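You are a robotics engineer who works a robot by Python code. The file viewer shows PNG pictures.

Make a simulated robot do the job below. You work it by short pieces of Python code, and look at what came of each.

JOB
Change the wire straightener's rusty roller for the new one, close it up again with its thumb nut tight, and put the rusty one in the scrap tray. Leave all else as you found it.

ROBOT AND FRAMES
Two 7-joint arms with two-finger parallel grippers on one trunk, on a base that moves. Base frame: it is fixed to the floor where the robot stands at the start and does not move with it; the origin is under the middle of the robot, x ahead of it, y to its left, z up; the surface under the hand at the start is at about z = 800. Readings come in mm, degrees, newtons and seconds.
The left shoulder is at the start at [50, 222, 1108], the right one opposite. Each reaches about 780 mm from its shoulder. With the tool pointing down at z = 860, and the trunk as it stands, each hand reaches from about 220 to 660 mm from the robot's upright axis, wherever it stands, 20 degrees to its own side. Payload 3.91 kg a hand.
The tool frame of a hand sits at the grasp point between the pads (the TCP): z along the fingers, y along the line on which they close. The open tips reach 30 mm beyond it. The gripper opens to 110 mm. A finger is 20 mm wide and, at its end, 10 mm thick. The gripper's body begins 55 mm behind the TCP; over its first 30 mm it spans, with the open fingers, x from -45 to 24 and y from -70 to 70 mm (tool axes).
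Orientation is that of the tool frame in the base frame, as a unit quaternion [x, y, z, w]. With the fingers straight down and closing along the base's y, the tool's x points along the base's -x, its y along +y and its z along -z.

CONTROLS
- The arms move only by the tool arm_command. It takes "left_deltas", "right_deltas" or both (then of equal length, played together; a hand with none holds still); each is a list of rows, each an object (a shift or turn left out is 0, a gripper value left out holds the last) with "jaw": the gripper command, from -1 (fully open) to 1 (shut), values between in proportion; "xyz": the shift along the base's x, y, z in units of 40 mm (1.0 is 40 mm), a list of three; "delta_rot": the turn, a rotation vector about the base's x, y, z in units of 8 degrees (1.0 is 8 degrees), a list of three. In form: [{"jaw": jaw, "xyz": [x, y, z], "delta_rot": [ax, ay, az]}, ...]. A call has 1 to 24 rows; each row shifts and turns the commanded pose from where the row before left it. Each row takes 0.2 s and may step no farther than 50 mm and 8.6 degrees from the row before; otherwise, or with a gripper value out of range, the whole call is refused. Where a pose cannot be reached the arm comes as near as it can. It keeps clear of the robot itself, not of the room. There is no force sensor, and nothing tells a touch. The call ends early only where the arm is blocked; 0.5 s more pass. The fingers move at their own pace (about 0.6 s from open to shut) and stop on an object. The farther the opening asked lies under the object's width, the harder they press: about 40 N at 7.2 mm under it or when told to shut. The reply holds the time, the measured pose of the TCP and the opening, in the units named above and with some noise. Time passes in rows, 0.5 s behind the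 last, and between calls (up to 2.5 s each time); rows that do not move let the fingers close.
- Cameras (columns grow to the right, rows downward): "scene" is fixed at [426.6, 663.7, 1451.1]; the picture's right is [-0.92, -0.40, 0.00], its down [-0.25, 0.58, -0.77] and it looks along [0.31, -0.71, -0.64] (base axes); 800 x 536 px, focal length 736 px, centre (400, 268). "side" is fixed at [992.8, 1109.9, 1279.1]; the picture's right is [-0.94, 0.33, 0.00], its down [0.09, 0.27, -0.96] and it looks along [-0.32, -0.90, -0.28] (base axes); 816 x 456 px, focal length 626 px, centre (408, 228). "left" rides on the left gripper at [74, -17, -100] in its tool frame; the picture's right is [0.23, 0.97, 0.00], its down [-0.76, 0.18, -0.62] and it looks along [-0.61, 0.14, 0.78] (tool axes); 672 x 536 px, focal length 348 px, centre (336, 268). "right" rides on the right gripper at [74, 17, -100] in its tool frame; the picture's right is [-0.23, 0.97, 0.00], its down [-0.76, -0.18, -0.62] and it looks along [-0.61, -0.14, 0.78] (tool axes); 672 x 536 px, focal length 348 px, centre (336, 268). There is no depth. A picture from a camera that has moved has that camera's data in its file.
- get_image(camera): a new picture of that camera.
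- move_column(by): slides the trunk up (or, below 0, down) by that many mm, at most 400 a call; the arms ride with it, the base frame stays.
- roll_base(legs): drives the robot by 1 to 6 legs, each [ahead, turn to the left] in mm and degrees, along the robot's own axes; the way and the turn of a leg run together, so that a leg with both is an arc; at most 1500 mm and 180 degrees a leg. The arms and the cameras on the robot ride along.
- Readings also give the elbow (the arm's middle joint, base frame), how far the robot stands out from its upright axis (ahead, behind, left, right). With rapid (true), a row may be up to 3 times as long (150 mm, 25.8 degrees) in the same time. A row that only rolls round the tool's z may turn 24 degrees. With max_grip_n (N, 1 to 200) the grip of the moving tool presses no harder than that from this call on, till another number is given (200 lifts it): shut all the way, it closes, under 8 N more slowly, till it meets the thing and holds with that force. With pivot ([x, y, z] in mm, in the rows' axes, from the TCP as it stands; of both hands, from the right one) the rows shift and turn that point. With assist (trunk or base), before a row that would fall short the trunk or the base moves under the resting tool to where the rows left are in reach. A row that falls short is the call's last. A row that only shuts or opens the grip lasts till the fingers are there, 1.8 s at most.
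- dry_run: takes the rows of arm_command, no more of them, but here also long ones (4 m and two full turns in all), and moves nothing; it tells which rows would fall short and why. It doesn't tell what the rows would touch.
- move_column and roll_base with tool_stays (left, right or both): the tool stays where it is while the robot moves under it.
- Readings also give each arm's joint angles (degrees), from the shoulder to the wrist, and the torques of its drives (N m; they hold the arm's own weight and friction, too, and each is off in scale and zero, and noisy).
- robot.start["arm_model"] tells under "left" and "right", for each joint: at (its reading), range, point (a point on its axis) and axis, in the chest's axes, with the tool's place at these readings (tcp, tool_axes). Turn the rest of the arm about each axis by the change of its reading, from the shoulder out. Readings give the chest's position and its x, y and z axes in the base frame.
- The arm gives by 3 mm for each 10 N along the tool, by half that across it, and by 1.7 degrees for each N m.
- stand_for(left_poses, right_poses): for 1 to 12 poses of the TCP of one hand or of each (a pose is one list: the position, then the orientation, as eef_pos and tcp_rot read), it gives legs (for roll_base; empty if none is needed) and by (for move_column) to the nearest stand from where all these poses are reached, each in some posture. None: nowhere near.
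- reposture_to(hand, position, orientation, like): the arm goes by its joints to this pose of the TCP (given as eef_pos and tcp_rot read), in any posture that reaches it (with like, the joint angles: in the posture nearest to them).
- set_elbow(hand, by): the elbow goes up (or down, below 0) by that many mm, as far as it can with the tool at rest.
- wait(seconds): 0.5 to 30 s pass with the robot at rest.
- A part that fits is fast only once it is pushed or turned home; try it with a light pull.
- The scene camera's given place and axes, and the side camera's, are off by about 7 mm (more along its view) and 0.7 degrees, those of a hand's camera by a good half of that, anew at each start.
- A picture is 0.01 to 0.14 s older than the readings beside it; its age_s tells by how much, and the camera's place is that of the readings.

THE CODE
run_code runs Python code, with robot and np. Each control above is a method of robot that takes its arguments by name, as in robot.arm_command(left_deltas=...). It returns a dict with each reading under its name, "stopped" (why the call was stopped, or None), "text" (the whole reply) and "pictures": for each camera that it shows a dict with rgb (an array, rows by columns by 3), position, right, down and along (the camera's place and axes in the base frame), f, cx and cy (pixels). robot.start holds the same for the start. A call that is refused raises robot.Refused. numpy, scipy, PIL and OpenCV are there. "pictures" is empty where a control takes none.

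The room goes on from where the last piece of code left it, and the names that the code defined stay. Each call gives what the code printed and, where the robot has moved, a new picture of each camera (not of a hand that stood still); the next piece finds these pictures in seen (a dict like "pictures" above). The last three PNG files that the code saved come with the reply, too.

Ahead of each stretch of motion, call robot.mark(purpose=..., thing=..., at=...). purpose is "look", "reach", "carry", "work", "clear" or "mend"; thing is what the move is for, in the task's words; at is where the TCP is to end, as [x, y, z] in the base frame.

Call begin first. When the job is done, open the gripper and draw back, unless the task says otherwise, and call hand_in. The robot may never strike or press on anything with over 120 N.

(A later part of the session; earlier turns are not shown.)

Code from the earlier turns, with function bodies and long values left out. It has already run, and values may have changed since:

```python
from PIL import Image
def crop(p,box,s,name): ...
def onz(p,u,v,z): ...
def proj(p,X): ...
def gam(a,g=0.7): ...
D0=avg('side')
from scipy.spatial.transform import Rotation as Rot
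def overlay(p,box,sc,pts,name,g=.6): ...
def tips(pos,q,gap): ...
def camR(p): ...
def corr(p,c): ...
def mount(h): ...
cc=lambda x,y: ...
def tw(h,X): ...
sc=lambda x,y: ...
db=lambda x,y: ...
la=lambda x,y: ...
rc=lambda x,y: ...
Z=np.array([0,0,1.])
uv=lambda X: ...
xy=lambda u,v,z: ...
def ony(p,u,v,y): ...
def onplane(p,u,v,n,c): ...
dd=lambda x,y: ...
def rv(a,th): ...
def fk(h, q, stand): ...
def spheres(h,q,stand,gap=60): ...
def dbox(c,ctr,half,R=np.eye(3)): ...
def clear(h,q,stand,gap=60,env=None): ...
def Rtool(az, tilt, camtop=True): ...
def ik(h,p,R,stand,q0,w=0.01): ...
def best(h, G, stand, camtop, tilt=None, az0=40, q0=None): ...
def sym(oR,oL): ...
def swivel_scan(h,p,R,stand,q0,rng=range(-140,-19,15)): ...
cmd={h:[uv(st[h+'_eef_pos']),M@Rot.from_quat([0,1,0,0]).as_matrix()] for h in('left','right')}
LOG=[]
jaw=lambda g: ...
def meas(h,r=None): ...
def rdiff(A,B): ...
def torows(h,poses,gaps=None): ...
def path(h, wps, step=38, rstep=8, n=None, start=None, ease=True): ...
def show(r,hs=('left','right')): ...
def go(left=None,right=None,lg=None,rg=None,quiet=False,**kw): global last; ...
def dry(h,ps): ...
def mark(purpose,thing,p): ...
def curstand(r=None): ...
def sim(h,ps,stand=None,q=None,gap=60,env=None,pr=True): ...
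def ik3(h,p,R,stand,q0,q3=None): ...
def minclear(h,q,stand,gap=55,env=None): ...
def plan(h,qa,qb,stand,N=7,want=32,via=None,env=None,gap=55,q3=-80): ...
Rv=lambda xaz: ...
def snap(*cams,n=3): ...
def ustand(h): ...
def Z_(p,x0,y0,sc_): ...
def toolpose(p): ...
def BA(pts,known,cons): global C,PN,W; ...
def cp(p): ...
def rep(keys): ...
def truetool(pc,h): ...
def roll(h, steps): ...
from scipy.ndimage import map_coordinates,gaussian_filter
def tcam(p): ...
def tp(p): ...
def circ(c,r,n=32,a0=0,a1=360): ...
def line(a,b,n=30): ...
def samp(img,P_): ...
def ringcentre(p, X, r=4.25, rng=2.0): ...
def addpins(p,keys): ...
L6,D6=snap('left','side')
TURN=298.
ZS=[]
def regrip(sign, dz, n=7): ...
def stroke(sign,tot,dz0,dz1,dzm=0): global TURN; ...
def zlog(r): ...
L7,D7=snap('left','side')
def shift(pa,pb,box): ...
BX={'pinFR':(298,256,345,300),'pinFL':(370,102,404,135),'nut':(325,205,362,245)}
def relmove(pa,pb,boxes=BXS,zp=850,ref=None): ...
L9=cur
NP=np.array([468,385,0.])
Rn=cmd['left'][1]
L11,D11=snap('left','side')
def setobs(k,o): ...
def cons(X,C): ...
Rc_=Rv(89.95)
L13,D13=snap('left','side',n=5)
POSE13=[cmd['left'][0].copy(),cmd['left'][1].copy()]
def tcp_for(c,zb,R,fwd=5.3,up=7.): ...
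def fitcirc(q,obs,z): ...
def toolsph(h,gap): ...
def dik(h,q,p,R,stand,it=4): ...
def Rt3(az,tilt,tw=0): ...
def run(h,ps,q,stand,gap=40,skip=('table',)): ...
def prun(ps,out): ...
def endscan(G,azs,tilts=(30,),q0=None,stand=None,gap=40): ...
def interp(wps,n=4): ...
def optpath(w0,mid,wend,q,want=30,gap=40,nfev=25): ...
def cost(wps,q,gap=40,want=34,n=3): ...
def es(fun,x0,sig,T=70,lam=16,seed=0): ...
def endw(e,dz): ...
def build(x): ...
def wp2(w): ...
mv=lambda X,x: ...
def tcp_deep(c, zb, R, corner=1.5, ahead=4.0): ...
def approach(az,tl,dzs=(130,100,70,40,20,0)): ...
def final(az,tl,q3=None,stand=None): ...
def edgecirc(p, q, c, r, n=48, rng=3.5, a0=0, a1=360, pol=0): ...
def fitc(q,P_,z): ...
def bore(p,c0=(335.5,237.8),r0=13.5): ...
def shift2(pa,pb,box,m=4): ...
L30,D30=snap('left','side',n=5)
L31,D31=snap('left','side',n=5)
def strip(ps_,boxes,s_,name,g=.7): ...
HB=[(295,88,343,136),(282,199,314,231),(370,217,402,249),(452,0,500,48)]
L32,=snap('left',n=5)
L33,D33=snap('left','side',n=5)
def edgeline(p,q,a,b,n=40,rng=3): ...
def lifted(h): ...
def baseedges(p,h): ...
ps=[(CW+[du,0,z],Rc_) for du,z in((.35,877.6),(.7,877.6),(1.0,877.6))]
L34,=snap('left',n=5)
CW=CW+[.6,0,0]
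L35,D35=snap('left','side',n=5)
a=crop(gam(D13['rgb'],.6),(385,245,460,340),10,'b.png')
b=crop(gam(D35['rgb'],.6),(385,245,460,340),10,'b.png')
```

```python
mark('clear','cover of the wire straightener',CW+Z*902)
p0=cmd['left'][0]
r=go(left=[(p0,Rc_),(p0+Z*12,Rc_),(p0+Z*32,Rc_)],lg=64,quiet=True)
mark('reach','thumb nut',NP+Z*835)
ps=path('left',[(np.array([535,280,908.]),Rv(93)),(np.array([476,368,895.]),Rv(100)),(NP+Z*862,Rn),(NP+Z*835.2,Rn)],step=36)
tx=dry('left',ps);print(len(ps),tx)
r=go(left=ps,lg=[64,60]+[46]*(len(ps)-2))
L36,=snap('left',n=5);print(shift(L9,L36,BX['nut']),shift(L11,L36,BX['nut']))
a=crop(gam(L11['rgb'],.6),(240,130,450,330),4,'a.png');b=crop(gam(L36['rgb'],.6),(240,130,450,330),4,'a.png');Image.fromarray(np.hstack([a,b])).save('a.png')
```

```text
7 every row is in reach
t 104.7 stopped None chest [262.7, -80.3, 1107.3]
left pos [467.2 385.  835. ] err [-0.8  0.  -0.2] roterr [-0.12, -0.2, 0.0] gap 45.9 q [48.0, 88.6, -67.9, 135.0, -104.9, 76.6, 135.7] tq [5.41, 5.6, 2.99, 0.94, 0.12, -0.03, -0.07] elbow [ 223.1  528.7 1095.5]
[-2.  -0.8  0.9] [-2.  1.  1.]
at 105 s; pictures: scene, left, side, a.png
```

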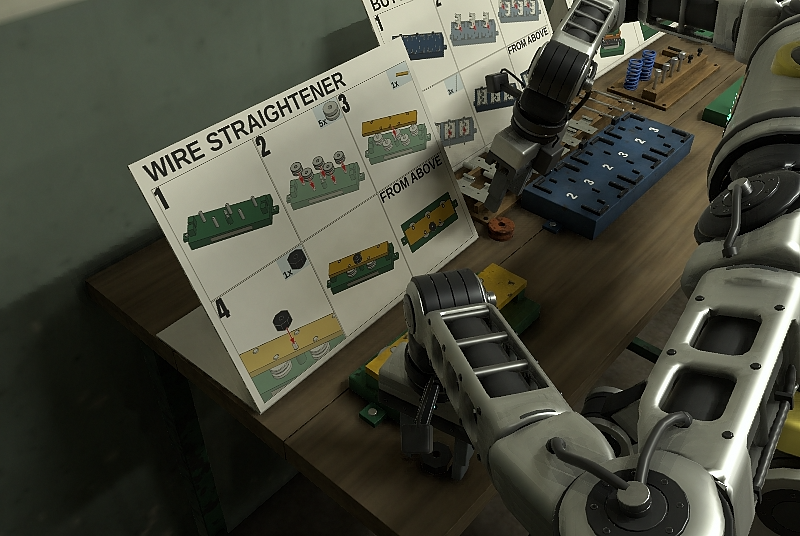

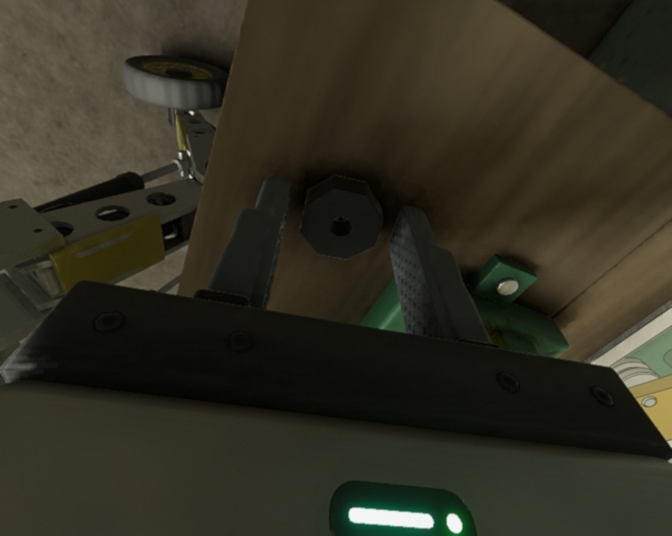

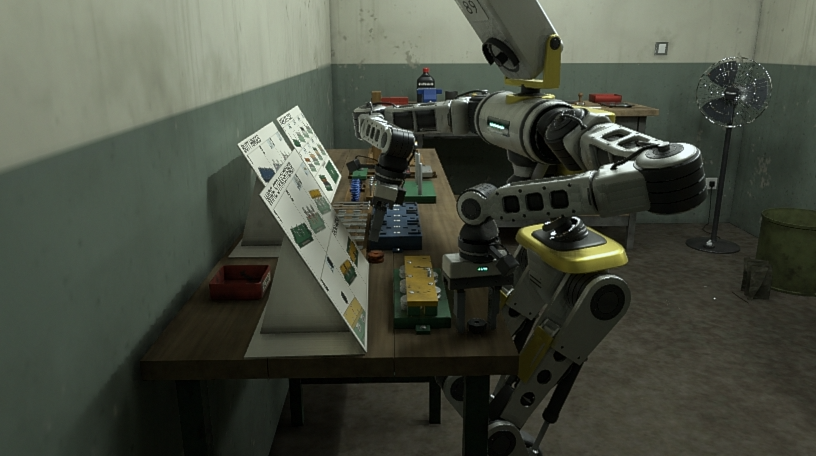

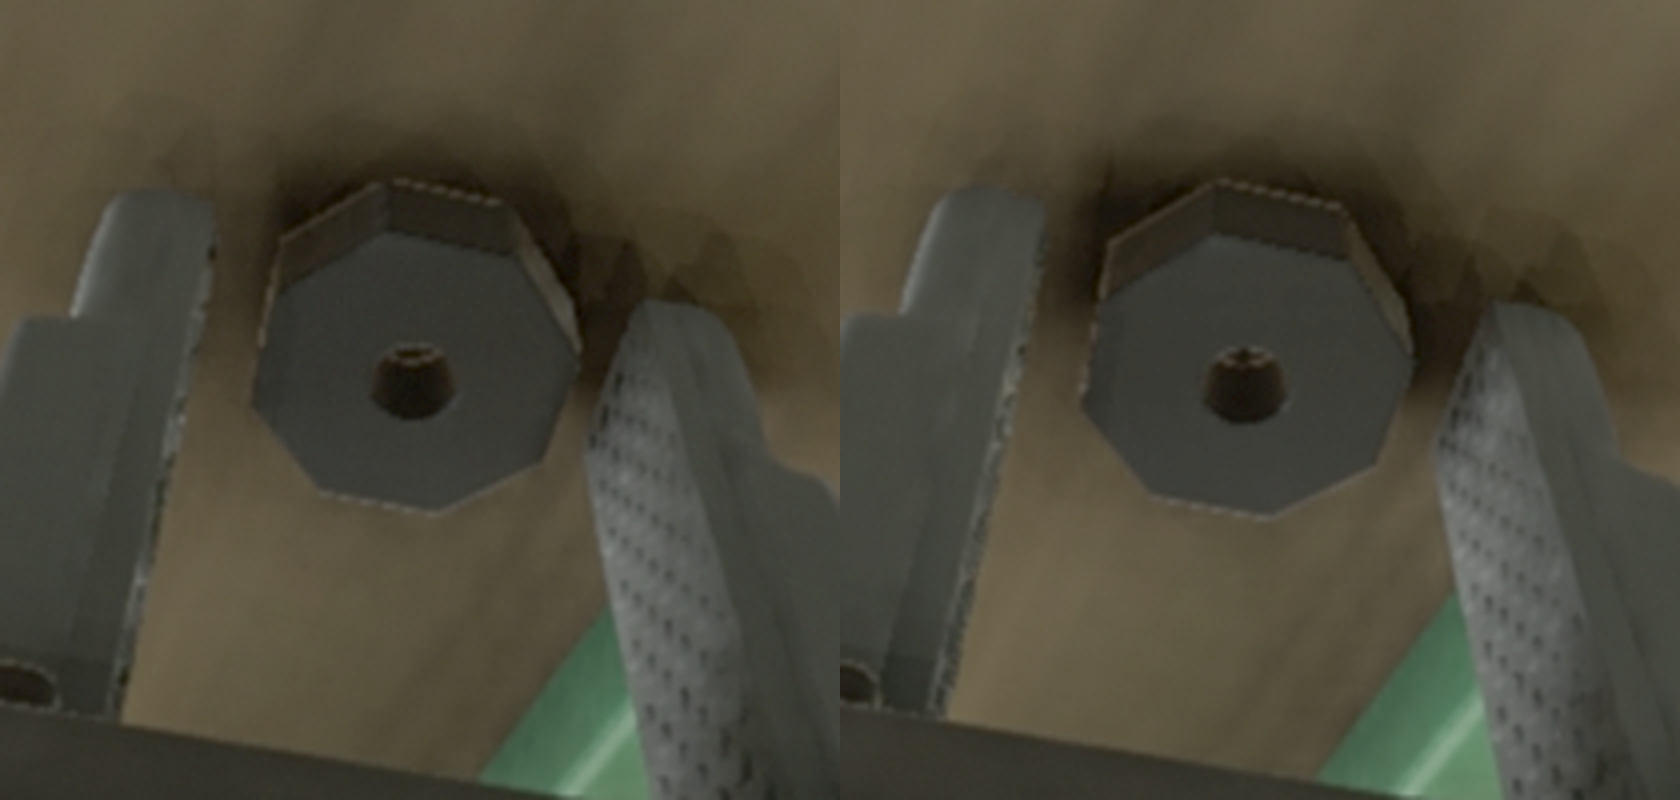

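```python
p0=cmd['left'][0]+[-.6,-.1,0]
r=go(left=[(p0,Rn)],lg=0,quiet=True);print(r['left_finger_gap'])
NC2=np.array([540.5,246.7,0])
mark('carry','thumb nut',NC2+Z*892)
ps=path('left',[(p0+Z*24,Rn),(np.array([476,366,897.]),Rn),(np.array([528,270,917.]),Rn),(NC2+Z*909,Rn),(NC2+Z*902,Rn)],step=34)
tx=dry('left',ps);print(len(ps),tx)
r=go(left=ps,lg=0)
L37,D37=snap('left','side',n=5);print('nut in grip vs L9',shift(L9,L37,BX['nut']))
crop(gam(L37['rgb'],.7),(240,10,600,320),4,'a.png');crop(gam(D37['rgb'],.6),(400,240,460,295),14,'b.png')
```

```text
30.9
8 every row is in reach
t 107.4 stopped None chest [263.2, -80.3, 1106.3]
left pos [539.7 246.7 902.4] err [-0.8  0.   0.4] roterr [-0.16, -0.04, 0.0] gap 30.6 q [64.7, 51.5, -65.8, 133.3, -98.8, 103.2, 165.3] tq [10.51, 1.77, 3.69, 0.45, 0.12, 0.01, -0.08] elbow [ 396.8  492.9 1028.1]
nut in grip vs L9 [-0.1 -0.3  1. ]
at 107 s; pictures: scene, left, side, a.png, b.png
```

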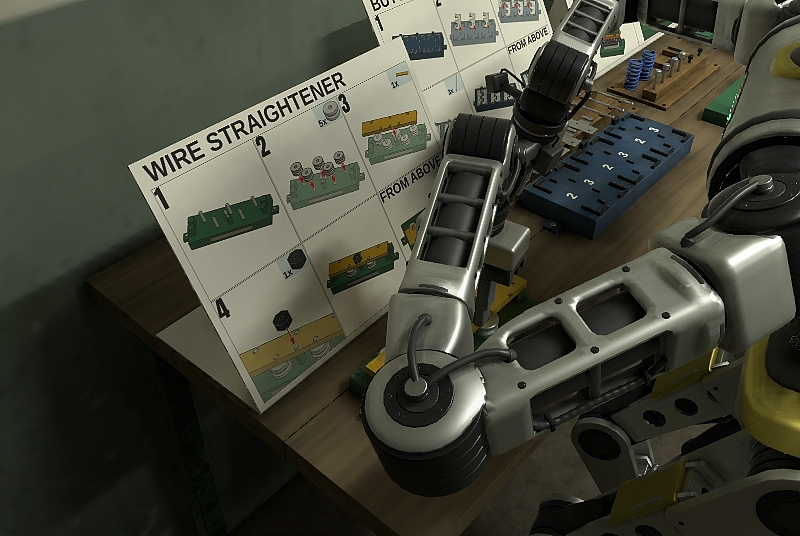

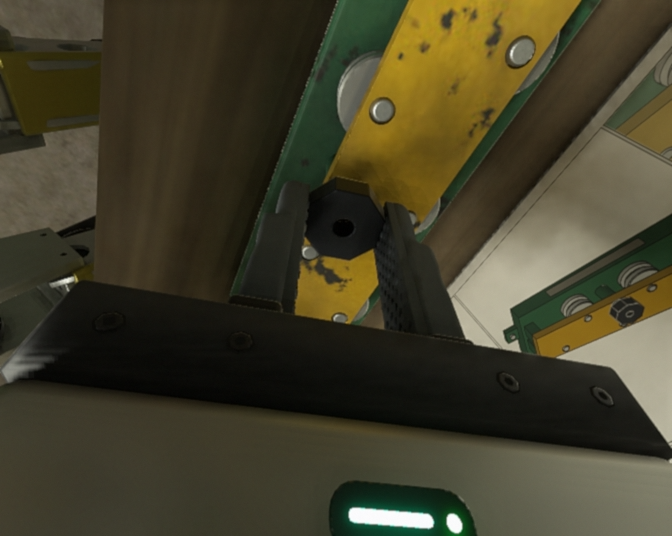

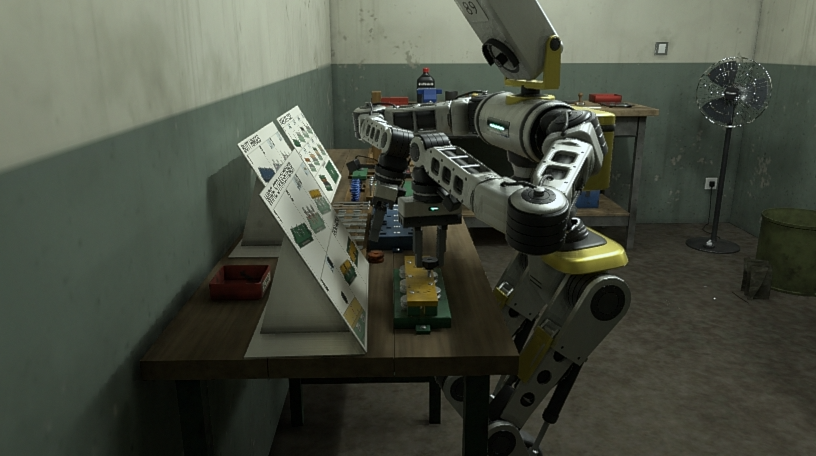

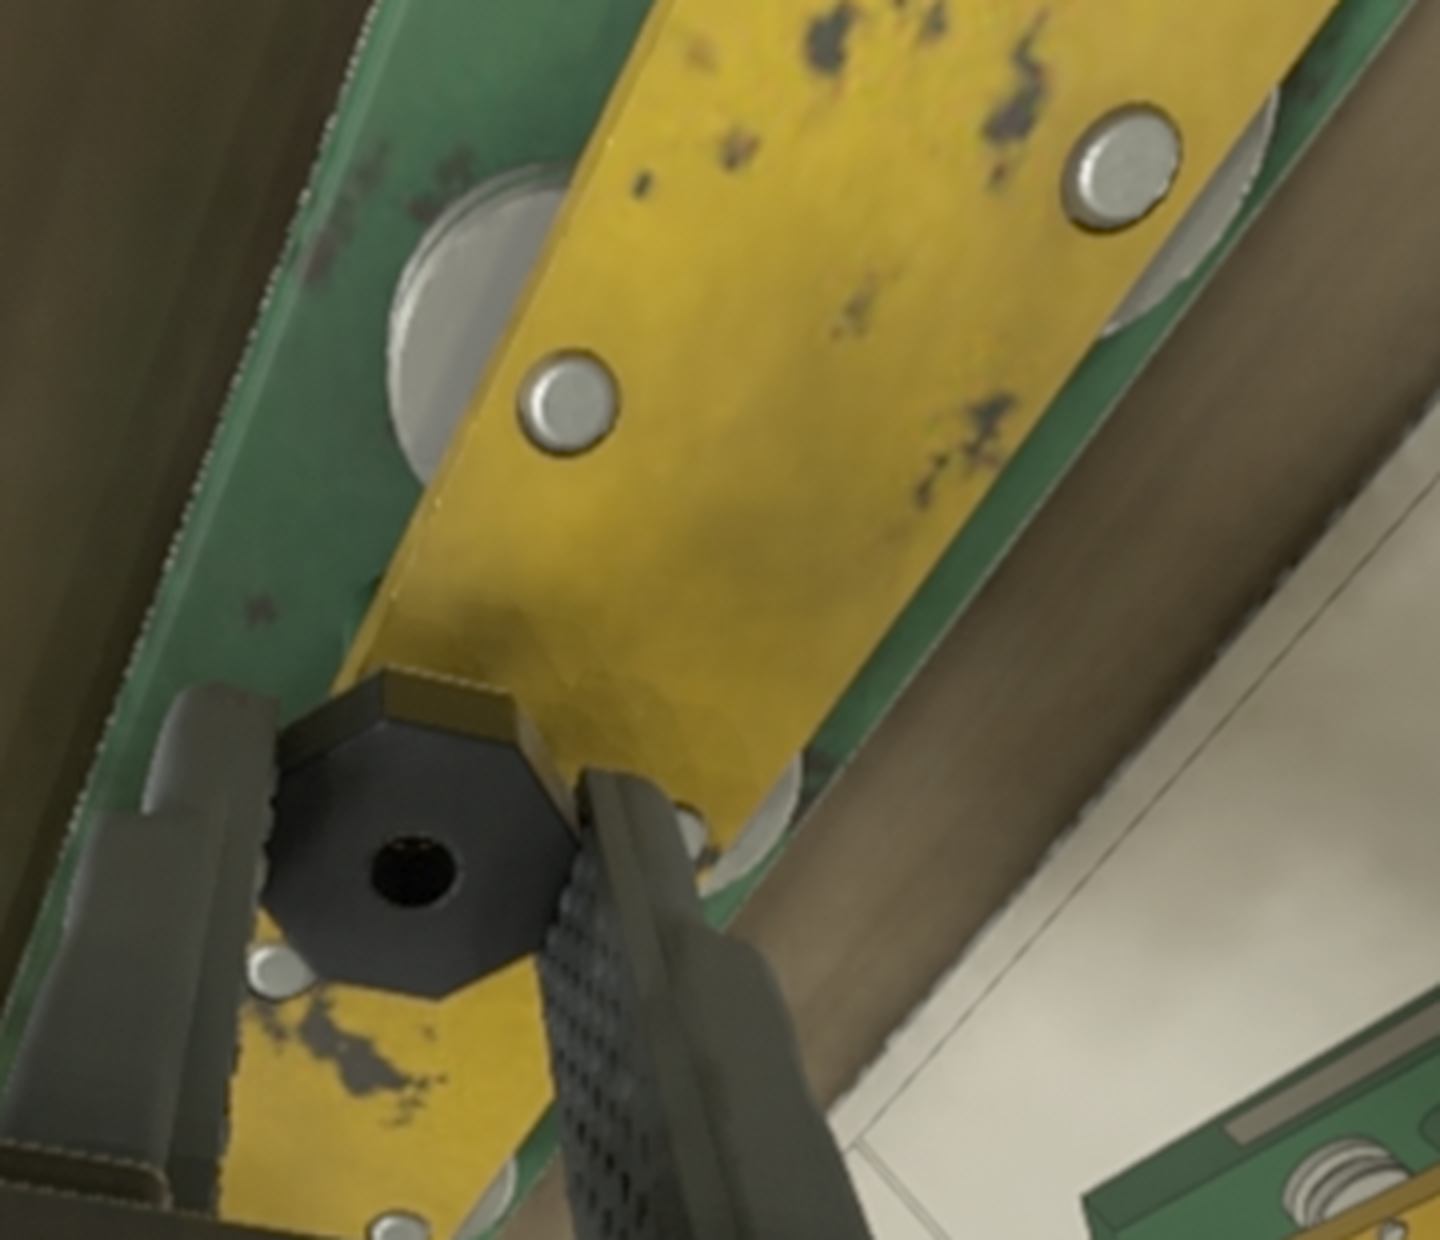

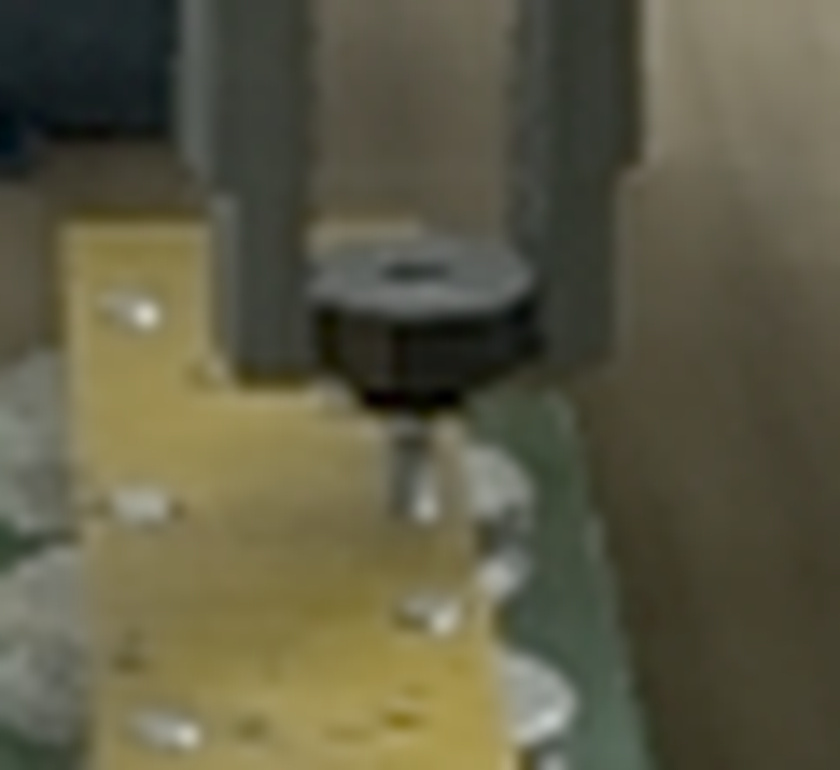

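```python
print(cmd['left'][0], cmd['right'][0])
print(relmove(L9,L37))
```

```text
[540.5 246.7 902. ] [646.2   7.4 888.1]
([0.08, 0.47, 7.97, -0.29], 5, 0.91)
at 107 s; pictures: none, as the robot has not moved
```

```python
NC3=np.array([540.45,246.35])
mark('carry','thumb nut',[*NC3,892])
r=go(left=[(np.array([*NC3,z]),Rn) for z in (900,898,896,894,894)],lg=0)
L38,D38=snap('left','side')
print(relmove(L9,L38), shift(L9,L38,BX['nut']))
crop(gam(L38['rgb'],0.8),(240,10,540,290),4,'a.png')
print(BX)
```

```text
t 108.5 stopped None chest [263.3, -80.3, 1106.3]
left pos [540.3 246.8 895.6] err [-0.1  0.5  1.6] roterr [-0.21, -0.14, 0.0] gap 30.6 q [63.7, 51.6, -66.5, 133.3, -100.2, 102.4, 164.9] tq [9.25, 2.55, 3.2, 0.86, -0.14, -0.02, 0.01] elbow [ 398.2  494.  1026.9]
([0.05, 0.57, 0.76, -0.32], 6, 0.44) [-0.1 -0.3  1. ]
{'pinFR': (298, 256, 345, 300), 'pinFL': (370, 102, 404, 135), 'nut': (325, 205, 362, 245)}
at 109 s; pictures: scene, left, side, a.png
```

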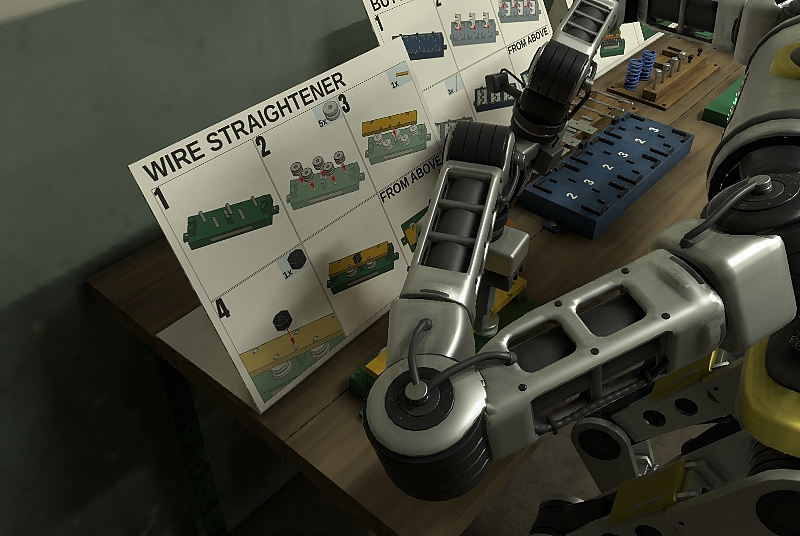

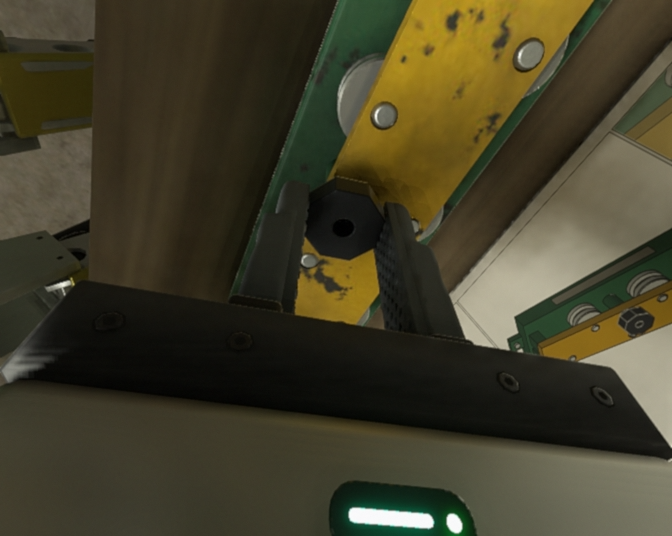

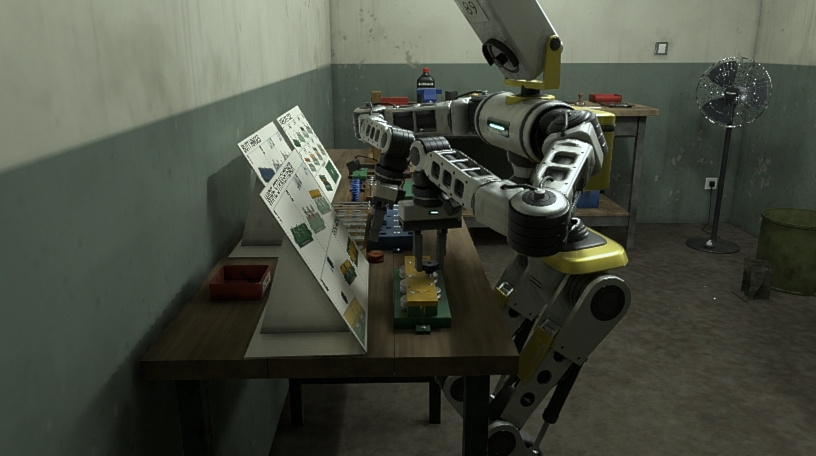

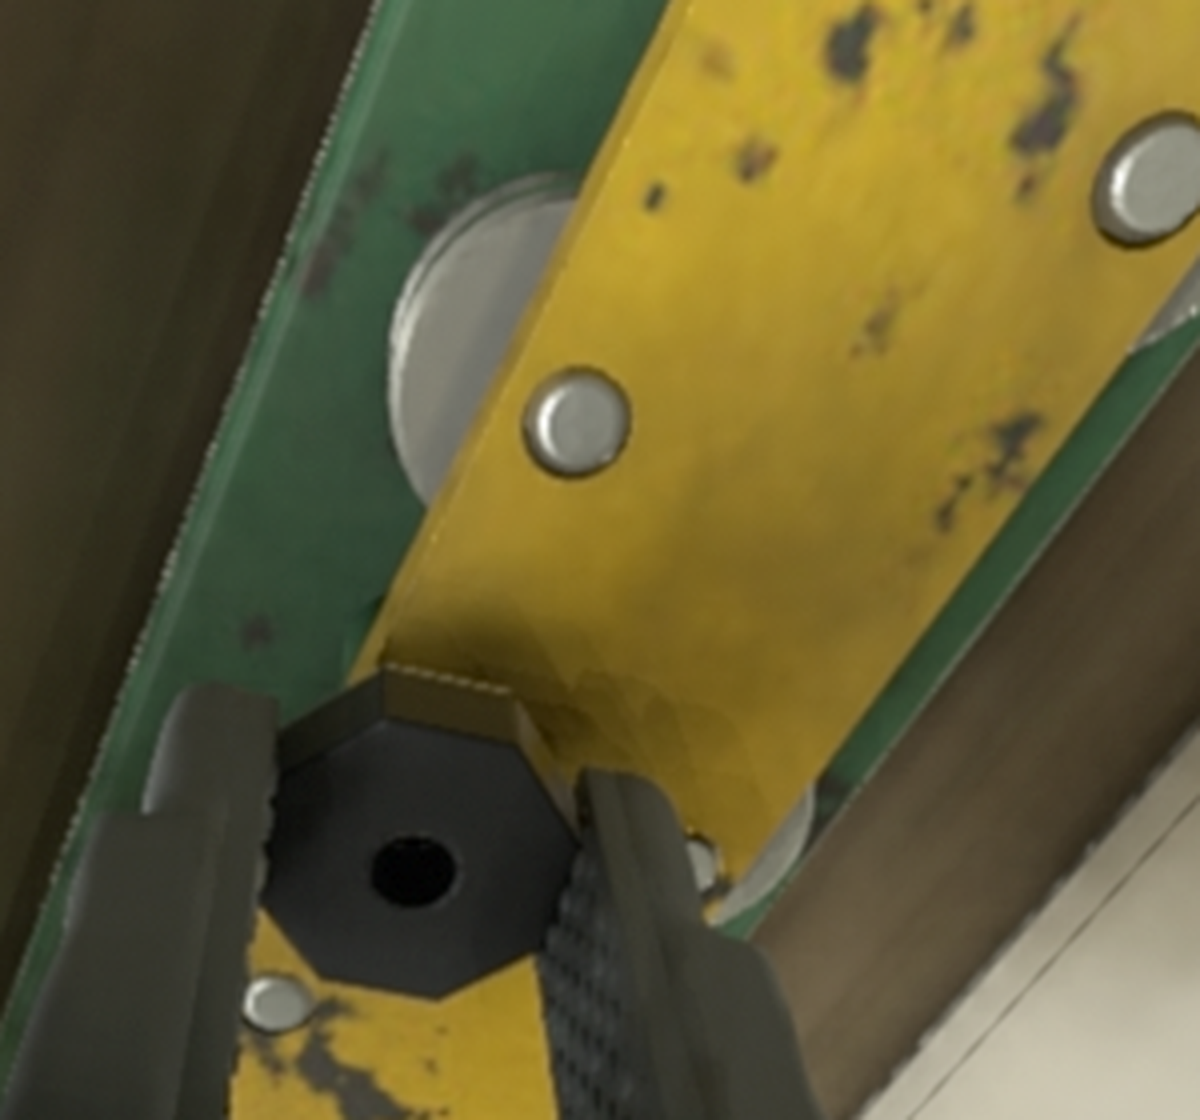

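```python
print(TURN)
for z in ZS: print(np.round(z,2))
for r in LOG:
    if 'left_eef_pos' in r:
        p,R=meas('left',r)
        if np.hypot(p[0]-540.6,p[1]-246.3)<3 and p[2]<905:
            ks=[k for k in r if k.startswith('left')]
            print(round(r['time'],1) if 'time' in r else '',p.round(1),round(np.degrees(np.arctan2(R[1,0],R[0,0])),1),[ (np.round(r[k],2).tolist()) for k in ks if 'torq' in k or 'open' in k or 'grip' in k])
print(ks)
```

```text
1558.0
[298.  888.2 888.  889.7]
[613.  891.4 888.8 889.5]
[613.  889.  889.1 890.2]
[928.  892.2 891.4 890.6]
[1243.   893.1  891.4  892.1]
[1558.   894.   894.8  894.4]
16.5 [539.9 246.8 887.3] 163.3 [[9.61, 1.36, 3.34, 0.85, 0.5, -0.32, -0.04]]
18.7 [540.  247.  887.8] -46.6 [[10.39, 1.82, 4.43, 0.47, -0.69, -0.41, 0.05]]
20.6 [540.6 247.  888.4] 101.5 [[12.15, 1.82, 5.24, 0.79, -0.69, -0.28, 0.02]]
25.2 [540.8 247.1 888. ] 146.0 [[9.82, 1.74, 3.12, 0.33, 0.03, -0.01, -0.13]]
28.6 [540.3 246.  888.8] 101.3 [[12.32, 2.04, 5.35, 0.96, -0.24, 0.08, 0.02]]
32.9 [540.2 244.9 889.1] 146.0 [[9.19, 1.67, 3.47, 1.0, -0.04, -0.04, 0.04]]
36.3 [538.6 244.9 891.4] 101.5 [[11.23, 2.78, 4.77, 0.34, -0.54, 0.49, 0.08]]
40.8 [538.8 245.3 891.1] 146.3 [[9.76, 1.99, 3.42, 0.18, -0.37, 0.04, -0.06]]
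44.3 [540.6 245.7 891.4] 101.6 [[11.11, 1.8, 4.85, 1.14, -0.3, -0.46, 0.09]]
48.8 [539.  244.9 891.3] 146.2 [[9.52, 1.47, 3.17, 0.61, 0.06, -0.05, 0.0]]
52.3 [539.  246.6 894.8] 101.5 [[10.62, 1.95, 3.2, 1.03, 0.12, 0.0, -0.07]]
107.4 [539.7 246.7 902.4] 101.3 [[10.51, 1.77, 3.69, 0.45, 0.12, 0.01, -0.08]]
108.5 [540.3 246.8 895.6] 101.3 [[9.25, 2.55, 3.2, 0.86, -0.14, -0.02, 0.01]]
['left_eef_pos', 'left_tcp_rot', 'left_finger_gap', 'left_joint angles', 'left_joint torques', 'left_elbow', "left joints allow a turn about the tool's z of"]
at 109 s; pictures: none, as the robot has not moved
```

```python
mark('work','thumb nut',[*NC3,886.5])
ps=[(np.array([*NC3,z]),Rn) for z in (892,890.2,889.6)]
tot=315;k=13
p,R=ps[-1]
for a,dz in [(-8,0)]+[(-(tot-16)/k,0)]*k+[(-8,-0.8)]:
    p=p+Z*dz;R=rv([0,0,1],np.radians(a))@R;ps.append((p,R))
print(dry('left',ps)['text'][:200] if isinstance(dry('left',ps),dict) else dry('left',ps))
r=go(left=ps,lg=0);TIGHT=315
zlog(r)
L39,D39=snap('left','side')
strip([D0,D6,D9,D38,D39] if 'D9' in globals() else [D0,D6,D38,D39],[(405,245,455,295)],300,'a.png')
```

```text
every row is in reach
t 112.5 stopped None chest [262.5, -81.1, 1107.4]
left pos [540.2 246.  891.2] err [-0.3 -0.3  2.4] roterr [-0.13, -0.1, -0.05] gap 30.6 q [75.1, 54.0, -80.4, 133.1, -98.2, 93.8, -149.2] tq [9.05, 2.1, 2.0, 0.53, 0.36, 0.5, -0.11] elbow [ 399.4  498.  1061.8]
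turn 1558 cmd z 888.80 read z 891.20 pic z 891.61
at 112 s; pictures: scene, left, side, a.png
```

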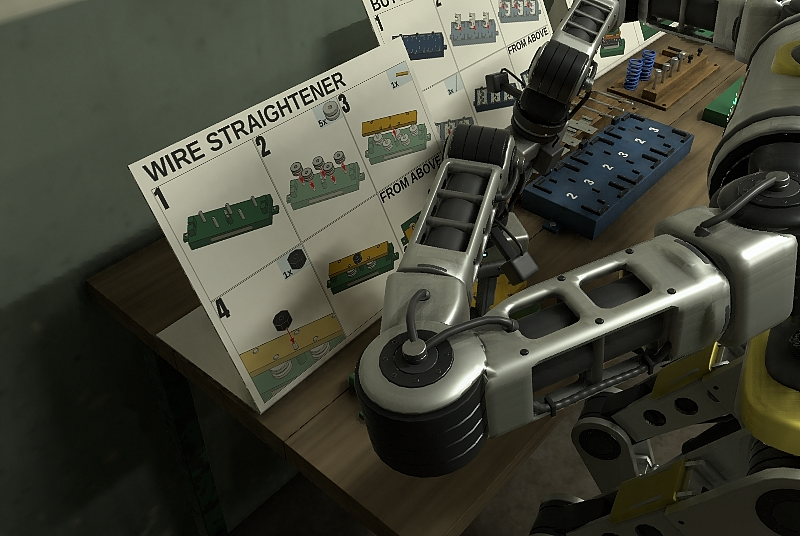

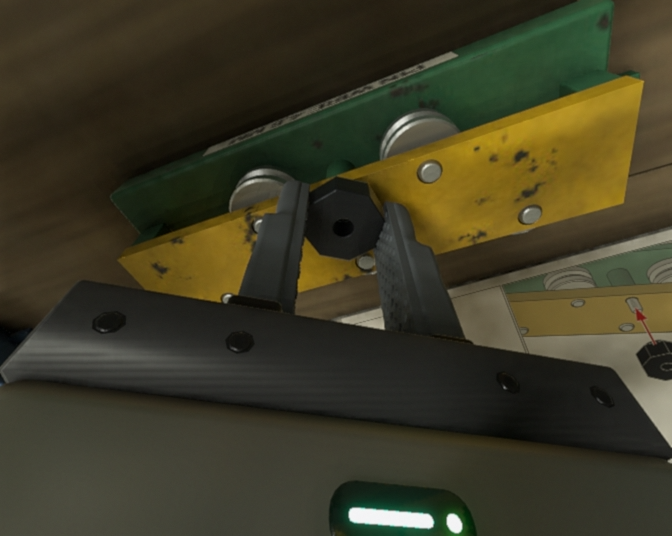

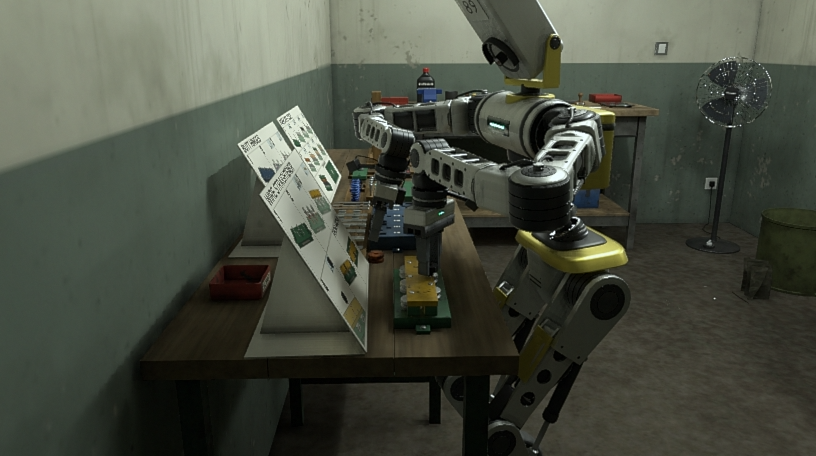

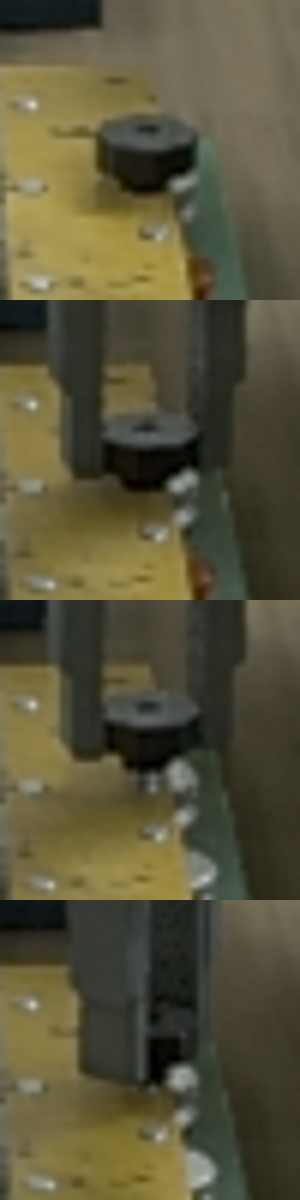

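```python
r=regrip(-1,2.0)
L40,D40=snap('left','side')
print('hand rel L9',relmove(L9,L40),'nut',shift(L9,L40,BX['nut']))
r=stroke(-1,315,-1.0,-0.6);TIGHT+=315;zlog(r)
L41,D41=snap('left','side')
strip([D0,D6,D38,D40,D41],[(405,245,455,295)],300,'a.png')
```

```text
t 117.0 stopped None chest [263.5, -79.4, 1107.4]
left pos [539.3 245.4 891. ] err [-1.1 -1.   0.2] roterr [-0.02, -0.26, 0.16] gap 30.6 q [63.6, 51.7, -67.5, 133.3, -101.1, 101.6, 165.1] tq [9.48, 2.26, 3.09, 0.92, -0.17, -0.04, -0.07] elbow [ 393.2  490.4 1027. ]
hand rel L9 ([0.26, -0.12, -2.55, -0.21], 6, 0.55) nut [-0.2 -1.2  1. ]
t 120.4 stopped None chest [263.6, -79.1, 1108.1]
left pos [538.2 245.3 889.7] err [-2.3 -1.   0.5] roterr [0.08, -0.24, -0.05] gap 30.6 q [75.8, 53.8, -81.2, 133.2, -98.2, 93.7, -148.7] tq [9.16, 1.54, 3.47, 0.68, -0.06, -0.08, -0.06] elbow [ 400.6  497.6 1068.1]
turn 1243 cmd z 889.20 read z 889.70 pic z 890.66
at 120 s; pictures: scene, side, a.png
```

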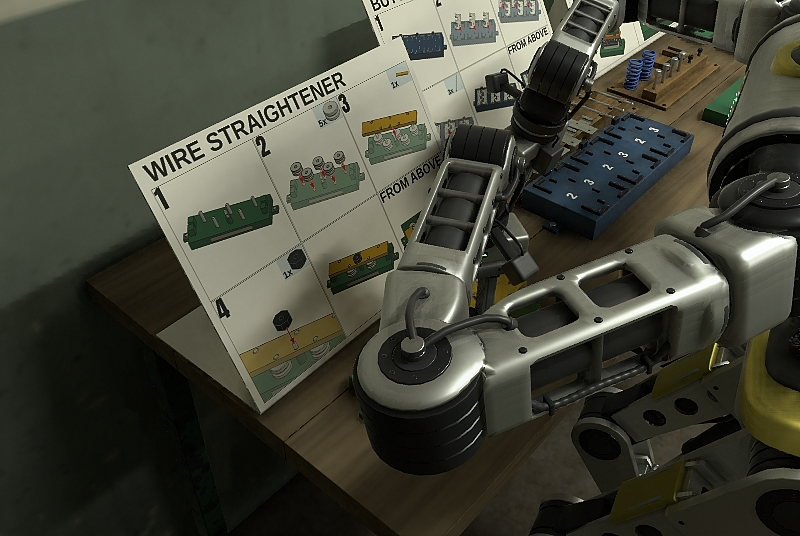

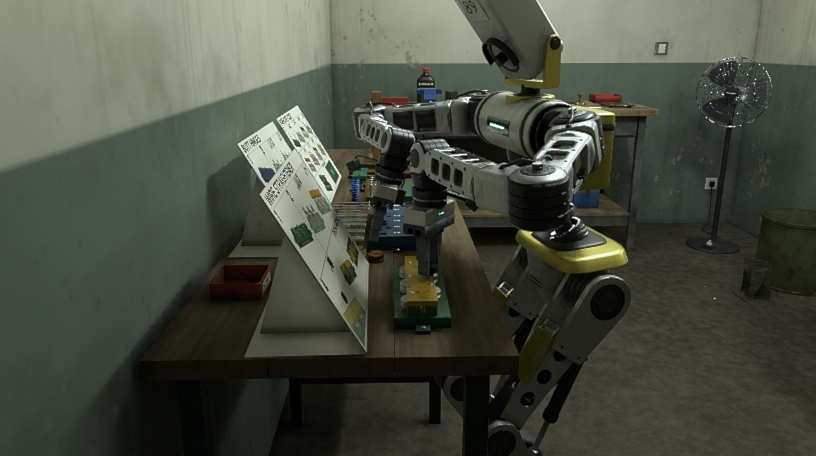

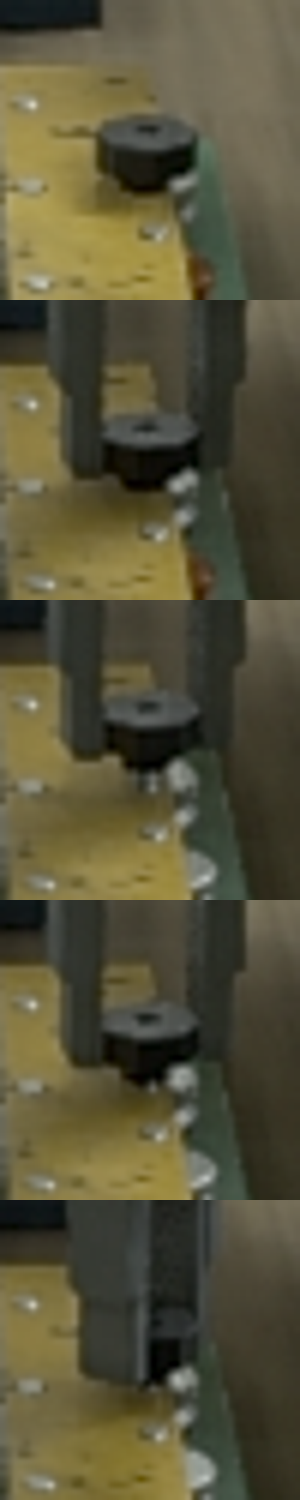

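```python
r=regrip(-1,0.8)
L42,D42=snap('left','side')
print('hand rel L9',relmove(L9,L42),'nut',shift(L9,L42,BX['nut']))
for n_,p in (('L6',L6),('L7',L7),('L40',L40)): print(n_,relmove(L9,p),shift(L9,p,BX['nut']))
r=stroke(-1,315,-0.8,-0.6);TIGHT+=315;zlog(r)
L43,D43=snap('left','side')
strip([D0,D6,D40,D42,D43],[(405,245,455,295)],300,'a.png')
```

```text
t 125.1 stopped None chest [263.5, -79.1, 1108.5]
left pos [537.8 245.6 889.7] err [-2.7 -0.8 -0.3] roterr [-0.21, -0.14, 0.0] gap 30.6 q [62.2, 51.6, -66.4, 133.3, -101.8, 102.1, 164.6] tq [10.05, 2.24, 3.29, 0.72, -0.18, -0.13, 0.02] elbow [ 393.5  491.4 1023.4]
hand rel L9 ([0.26, 0.29, -3.85, -0.2], 6, 0.46) nut [-0.5 -0.1  1. ]
L6 ([0.19, 0.01, -5.62, -0.13], 6, 0.43) [-0.4 -0.1  1. ]
L7 ([0.12, -0.16, -5.25, -0.22], 6, 0.39) [-0.3  0.2  1. ]
L40 ([0.26, -0.12, -2.55, -0.21], 6, 0.55) [-0.2 -1.2  1. ]
t 128.5 stopped None chest [263.6, -79.1, 1108.5]
left pos [539.  246.  889.1] err [-1.4 -0.4  0.5] roterr [0.08, -0.24, -0.3] gap 30.6 q [75.4, 53.8, -81.0, 133.3, -98.6, 93.7, -148.9] tq [10.41, 2.08, 3.21, 0.49, 0.05, -0.1, -0.08] elbow [ 399.2  500.6 1061.3]
turn 928 cmd z 888.60 read z 889.10 pic z 890.00
at 128 s; pictures: scene, side, a.png
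```

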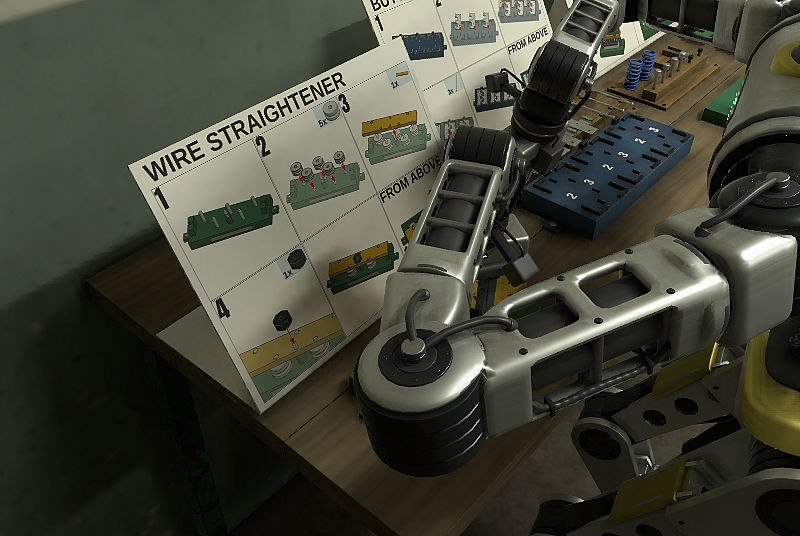

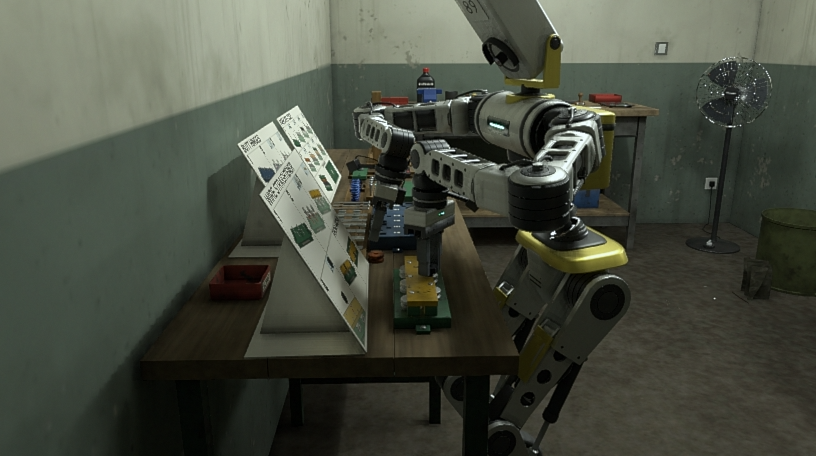

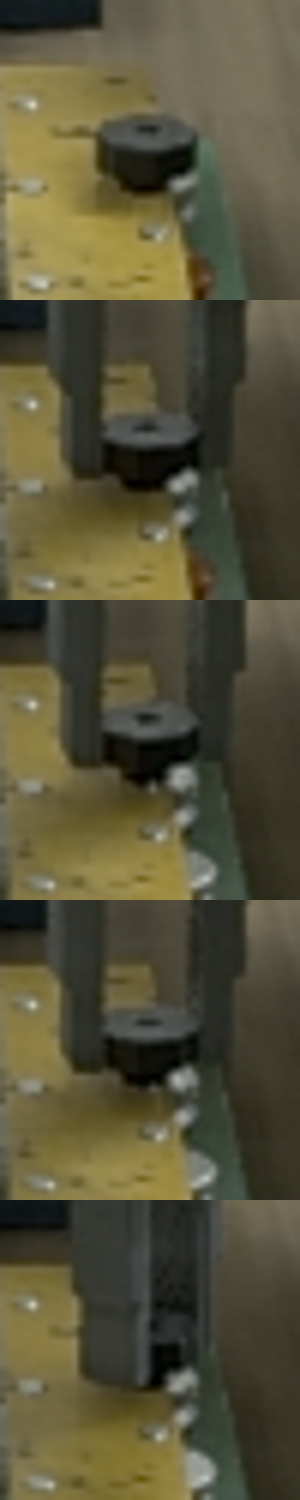

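```python
r=regrip(-1,0.6)
L44,D44=snap('left','side')
print('hand rel L9',relmove(L9,L44),'nut',shift(L9,L44,BX['nut']))
for n_,p in (('D6',D6),('D40',D40),('D42',D42),('D44',D44)): print(n_,shift(D0,p,(423,263,437,272)),shift(D6,p,(423,263,437,272)))
strip([L6,L42,L44],[(300,165,400,265)],450,'a.png',g=.5)
```

```text
t 132.6 stopped None chest [262.3, -80.9, 1107.3]
left pos [539.7 245.4 890. ] err [-0.8 -1.   0.8] roterr [-0.26, 0.02, 0.16] gap 30.6 q [63.4, 51.6, -67.4, 133.1, -101.2, 101.6, 165.1] tq [9.77, 1.71, 2.87, 1.08, 0.32, 0.1, -0.02] elbow [ 396.6  492.2 1024.9]
hand rel L9 ([0.35, -0.5, -4.46, -0.02], 6, 0.57) nut [-0.2 -2.5  1. ]
D6 [-0.7 -0.2  0.8] [0. 0. 1.]
D40 [-0.7 -1.7  0.8] [-0.  -1.3  0.9]
D42 [-0.6 -1.1  0.9] [ 0.1 -0.9  1. ]
D44 [-0.7 -0.7  0.9] [-0.  -0.3  0.9]
at 133 s; pictures: scene, left, side, a.png
```

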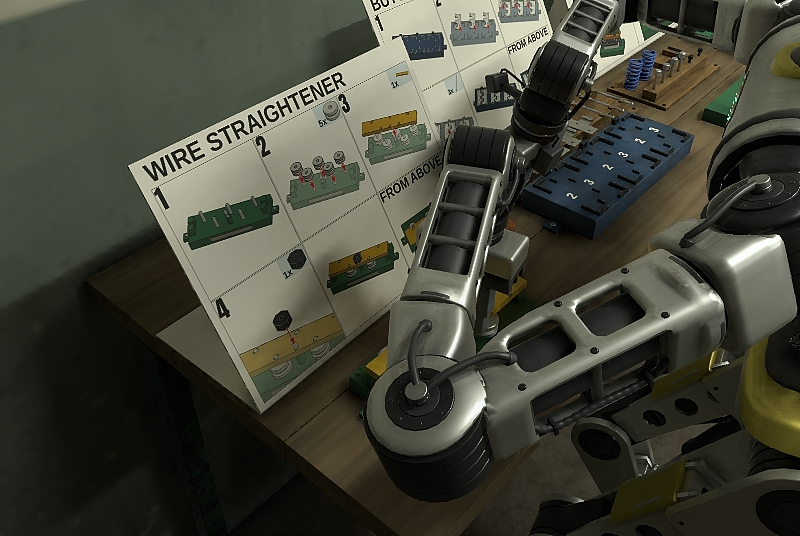

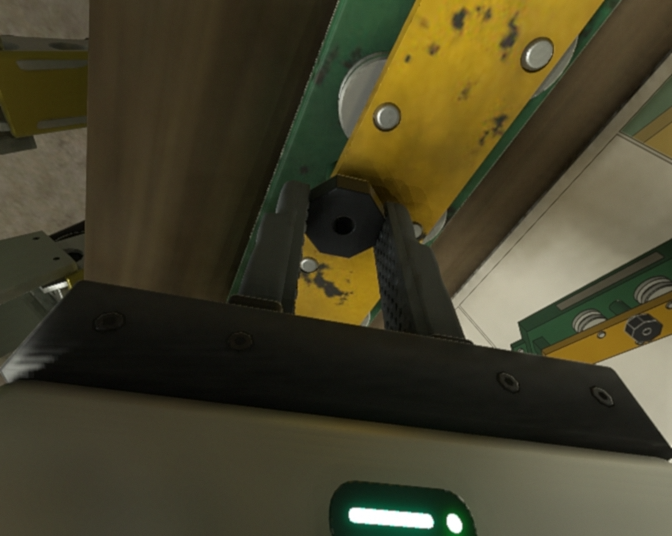

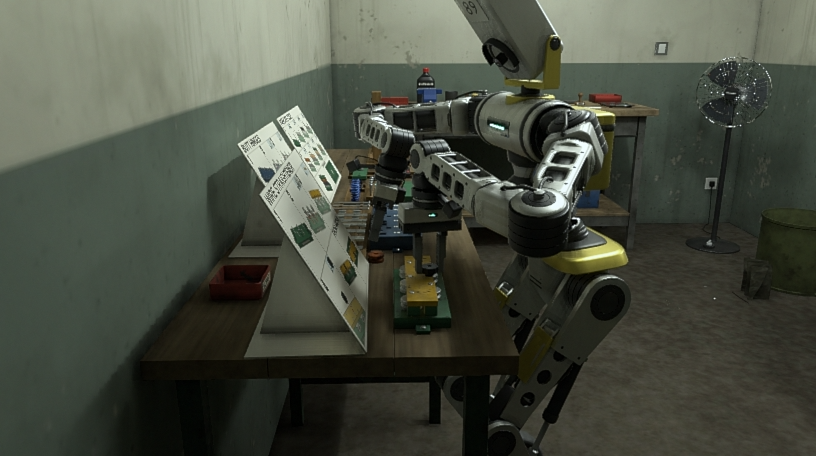

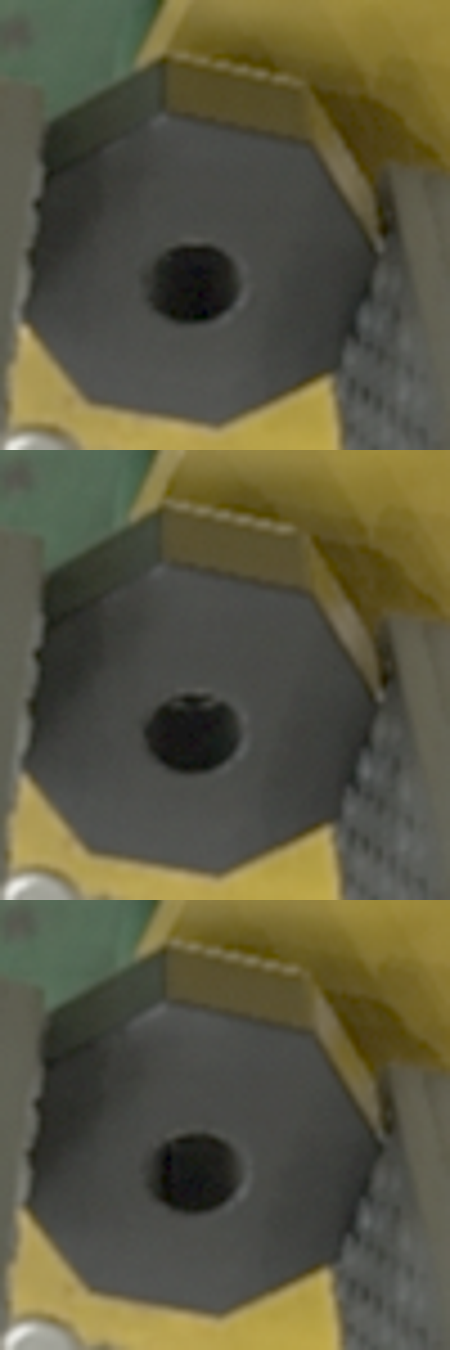

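```python
r=stroke(-1,225,-0.5,-0.4);TIGHT+=225
t7=r['left_joint torques'][6];print(t7)
p,R=meas('left');e=np.degrees(Rot.from_matrix(R@cmd['left'][1].T).as_rotvec()[2]);print(e)
if abs(t7)<0.25 and abs(e)<0.9:
    r=stroke(-1,90,-0.1,-0.2);TIGHT+=90
zlog(r)
```

```text
t 135.4 stopped None chest [262.5, -80.9, 1107.2]
left pos [540.8 246.  889.2] err [ 0.3 -0.3  0.9] roterr [0.16, -0.02, -0.18] gap 30.6 q [72.8, 53.5, -77.9, 133.1, -98.9, 95.7, -59.3] tq [9.43, 0.99, 2.7, 1.29, 0.58, -0.19, -0.14] elbow [ 399.9  495.  1056.9]
-0.14
-0.17551087259215134
t 136.9 stopped None chest [262.4, -81.2, 1107.2]
left pos [540.5 245.2 888.4] err [ 0.1 -1.1  0.4] roterr [-0.13, -0.1, -0.05] gap 30.6 q [76.1, 53.9, -81.6, 133.1, -98.0, 93.2, -148.9] tq [9.98, 2.11, 2.44, 0.68, 0.3, 0.33, -0.08] elbow [ 399.9  499.2 1064.8]
turn 613 cmd z 888.00 read z 888.40 pic z 889.34
at 137 s; pictures: scene, left, side
```

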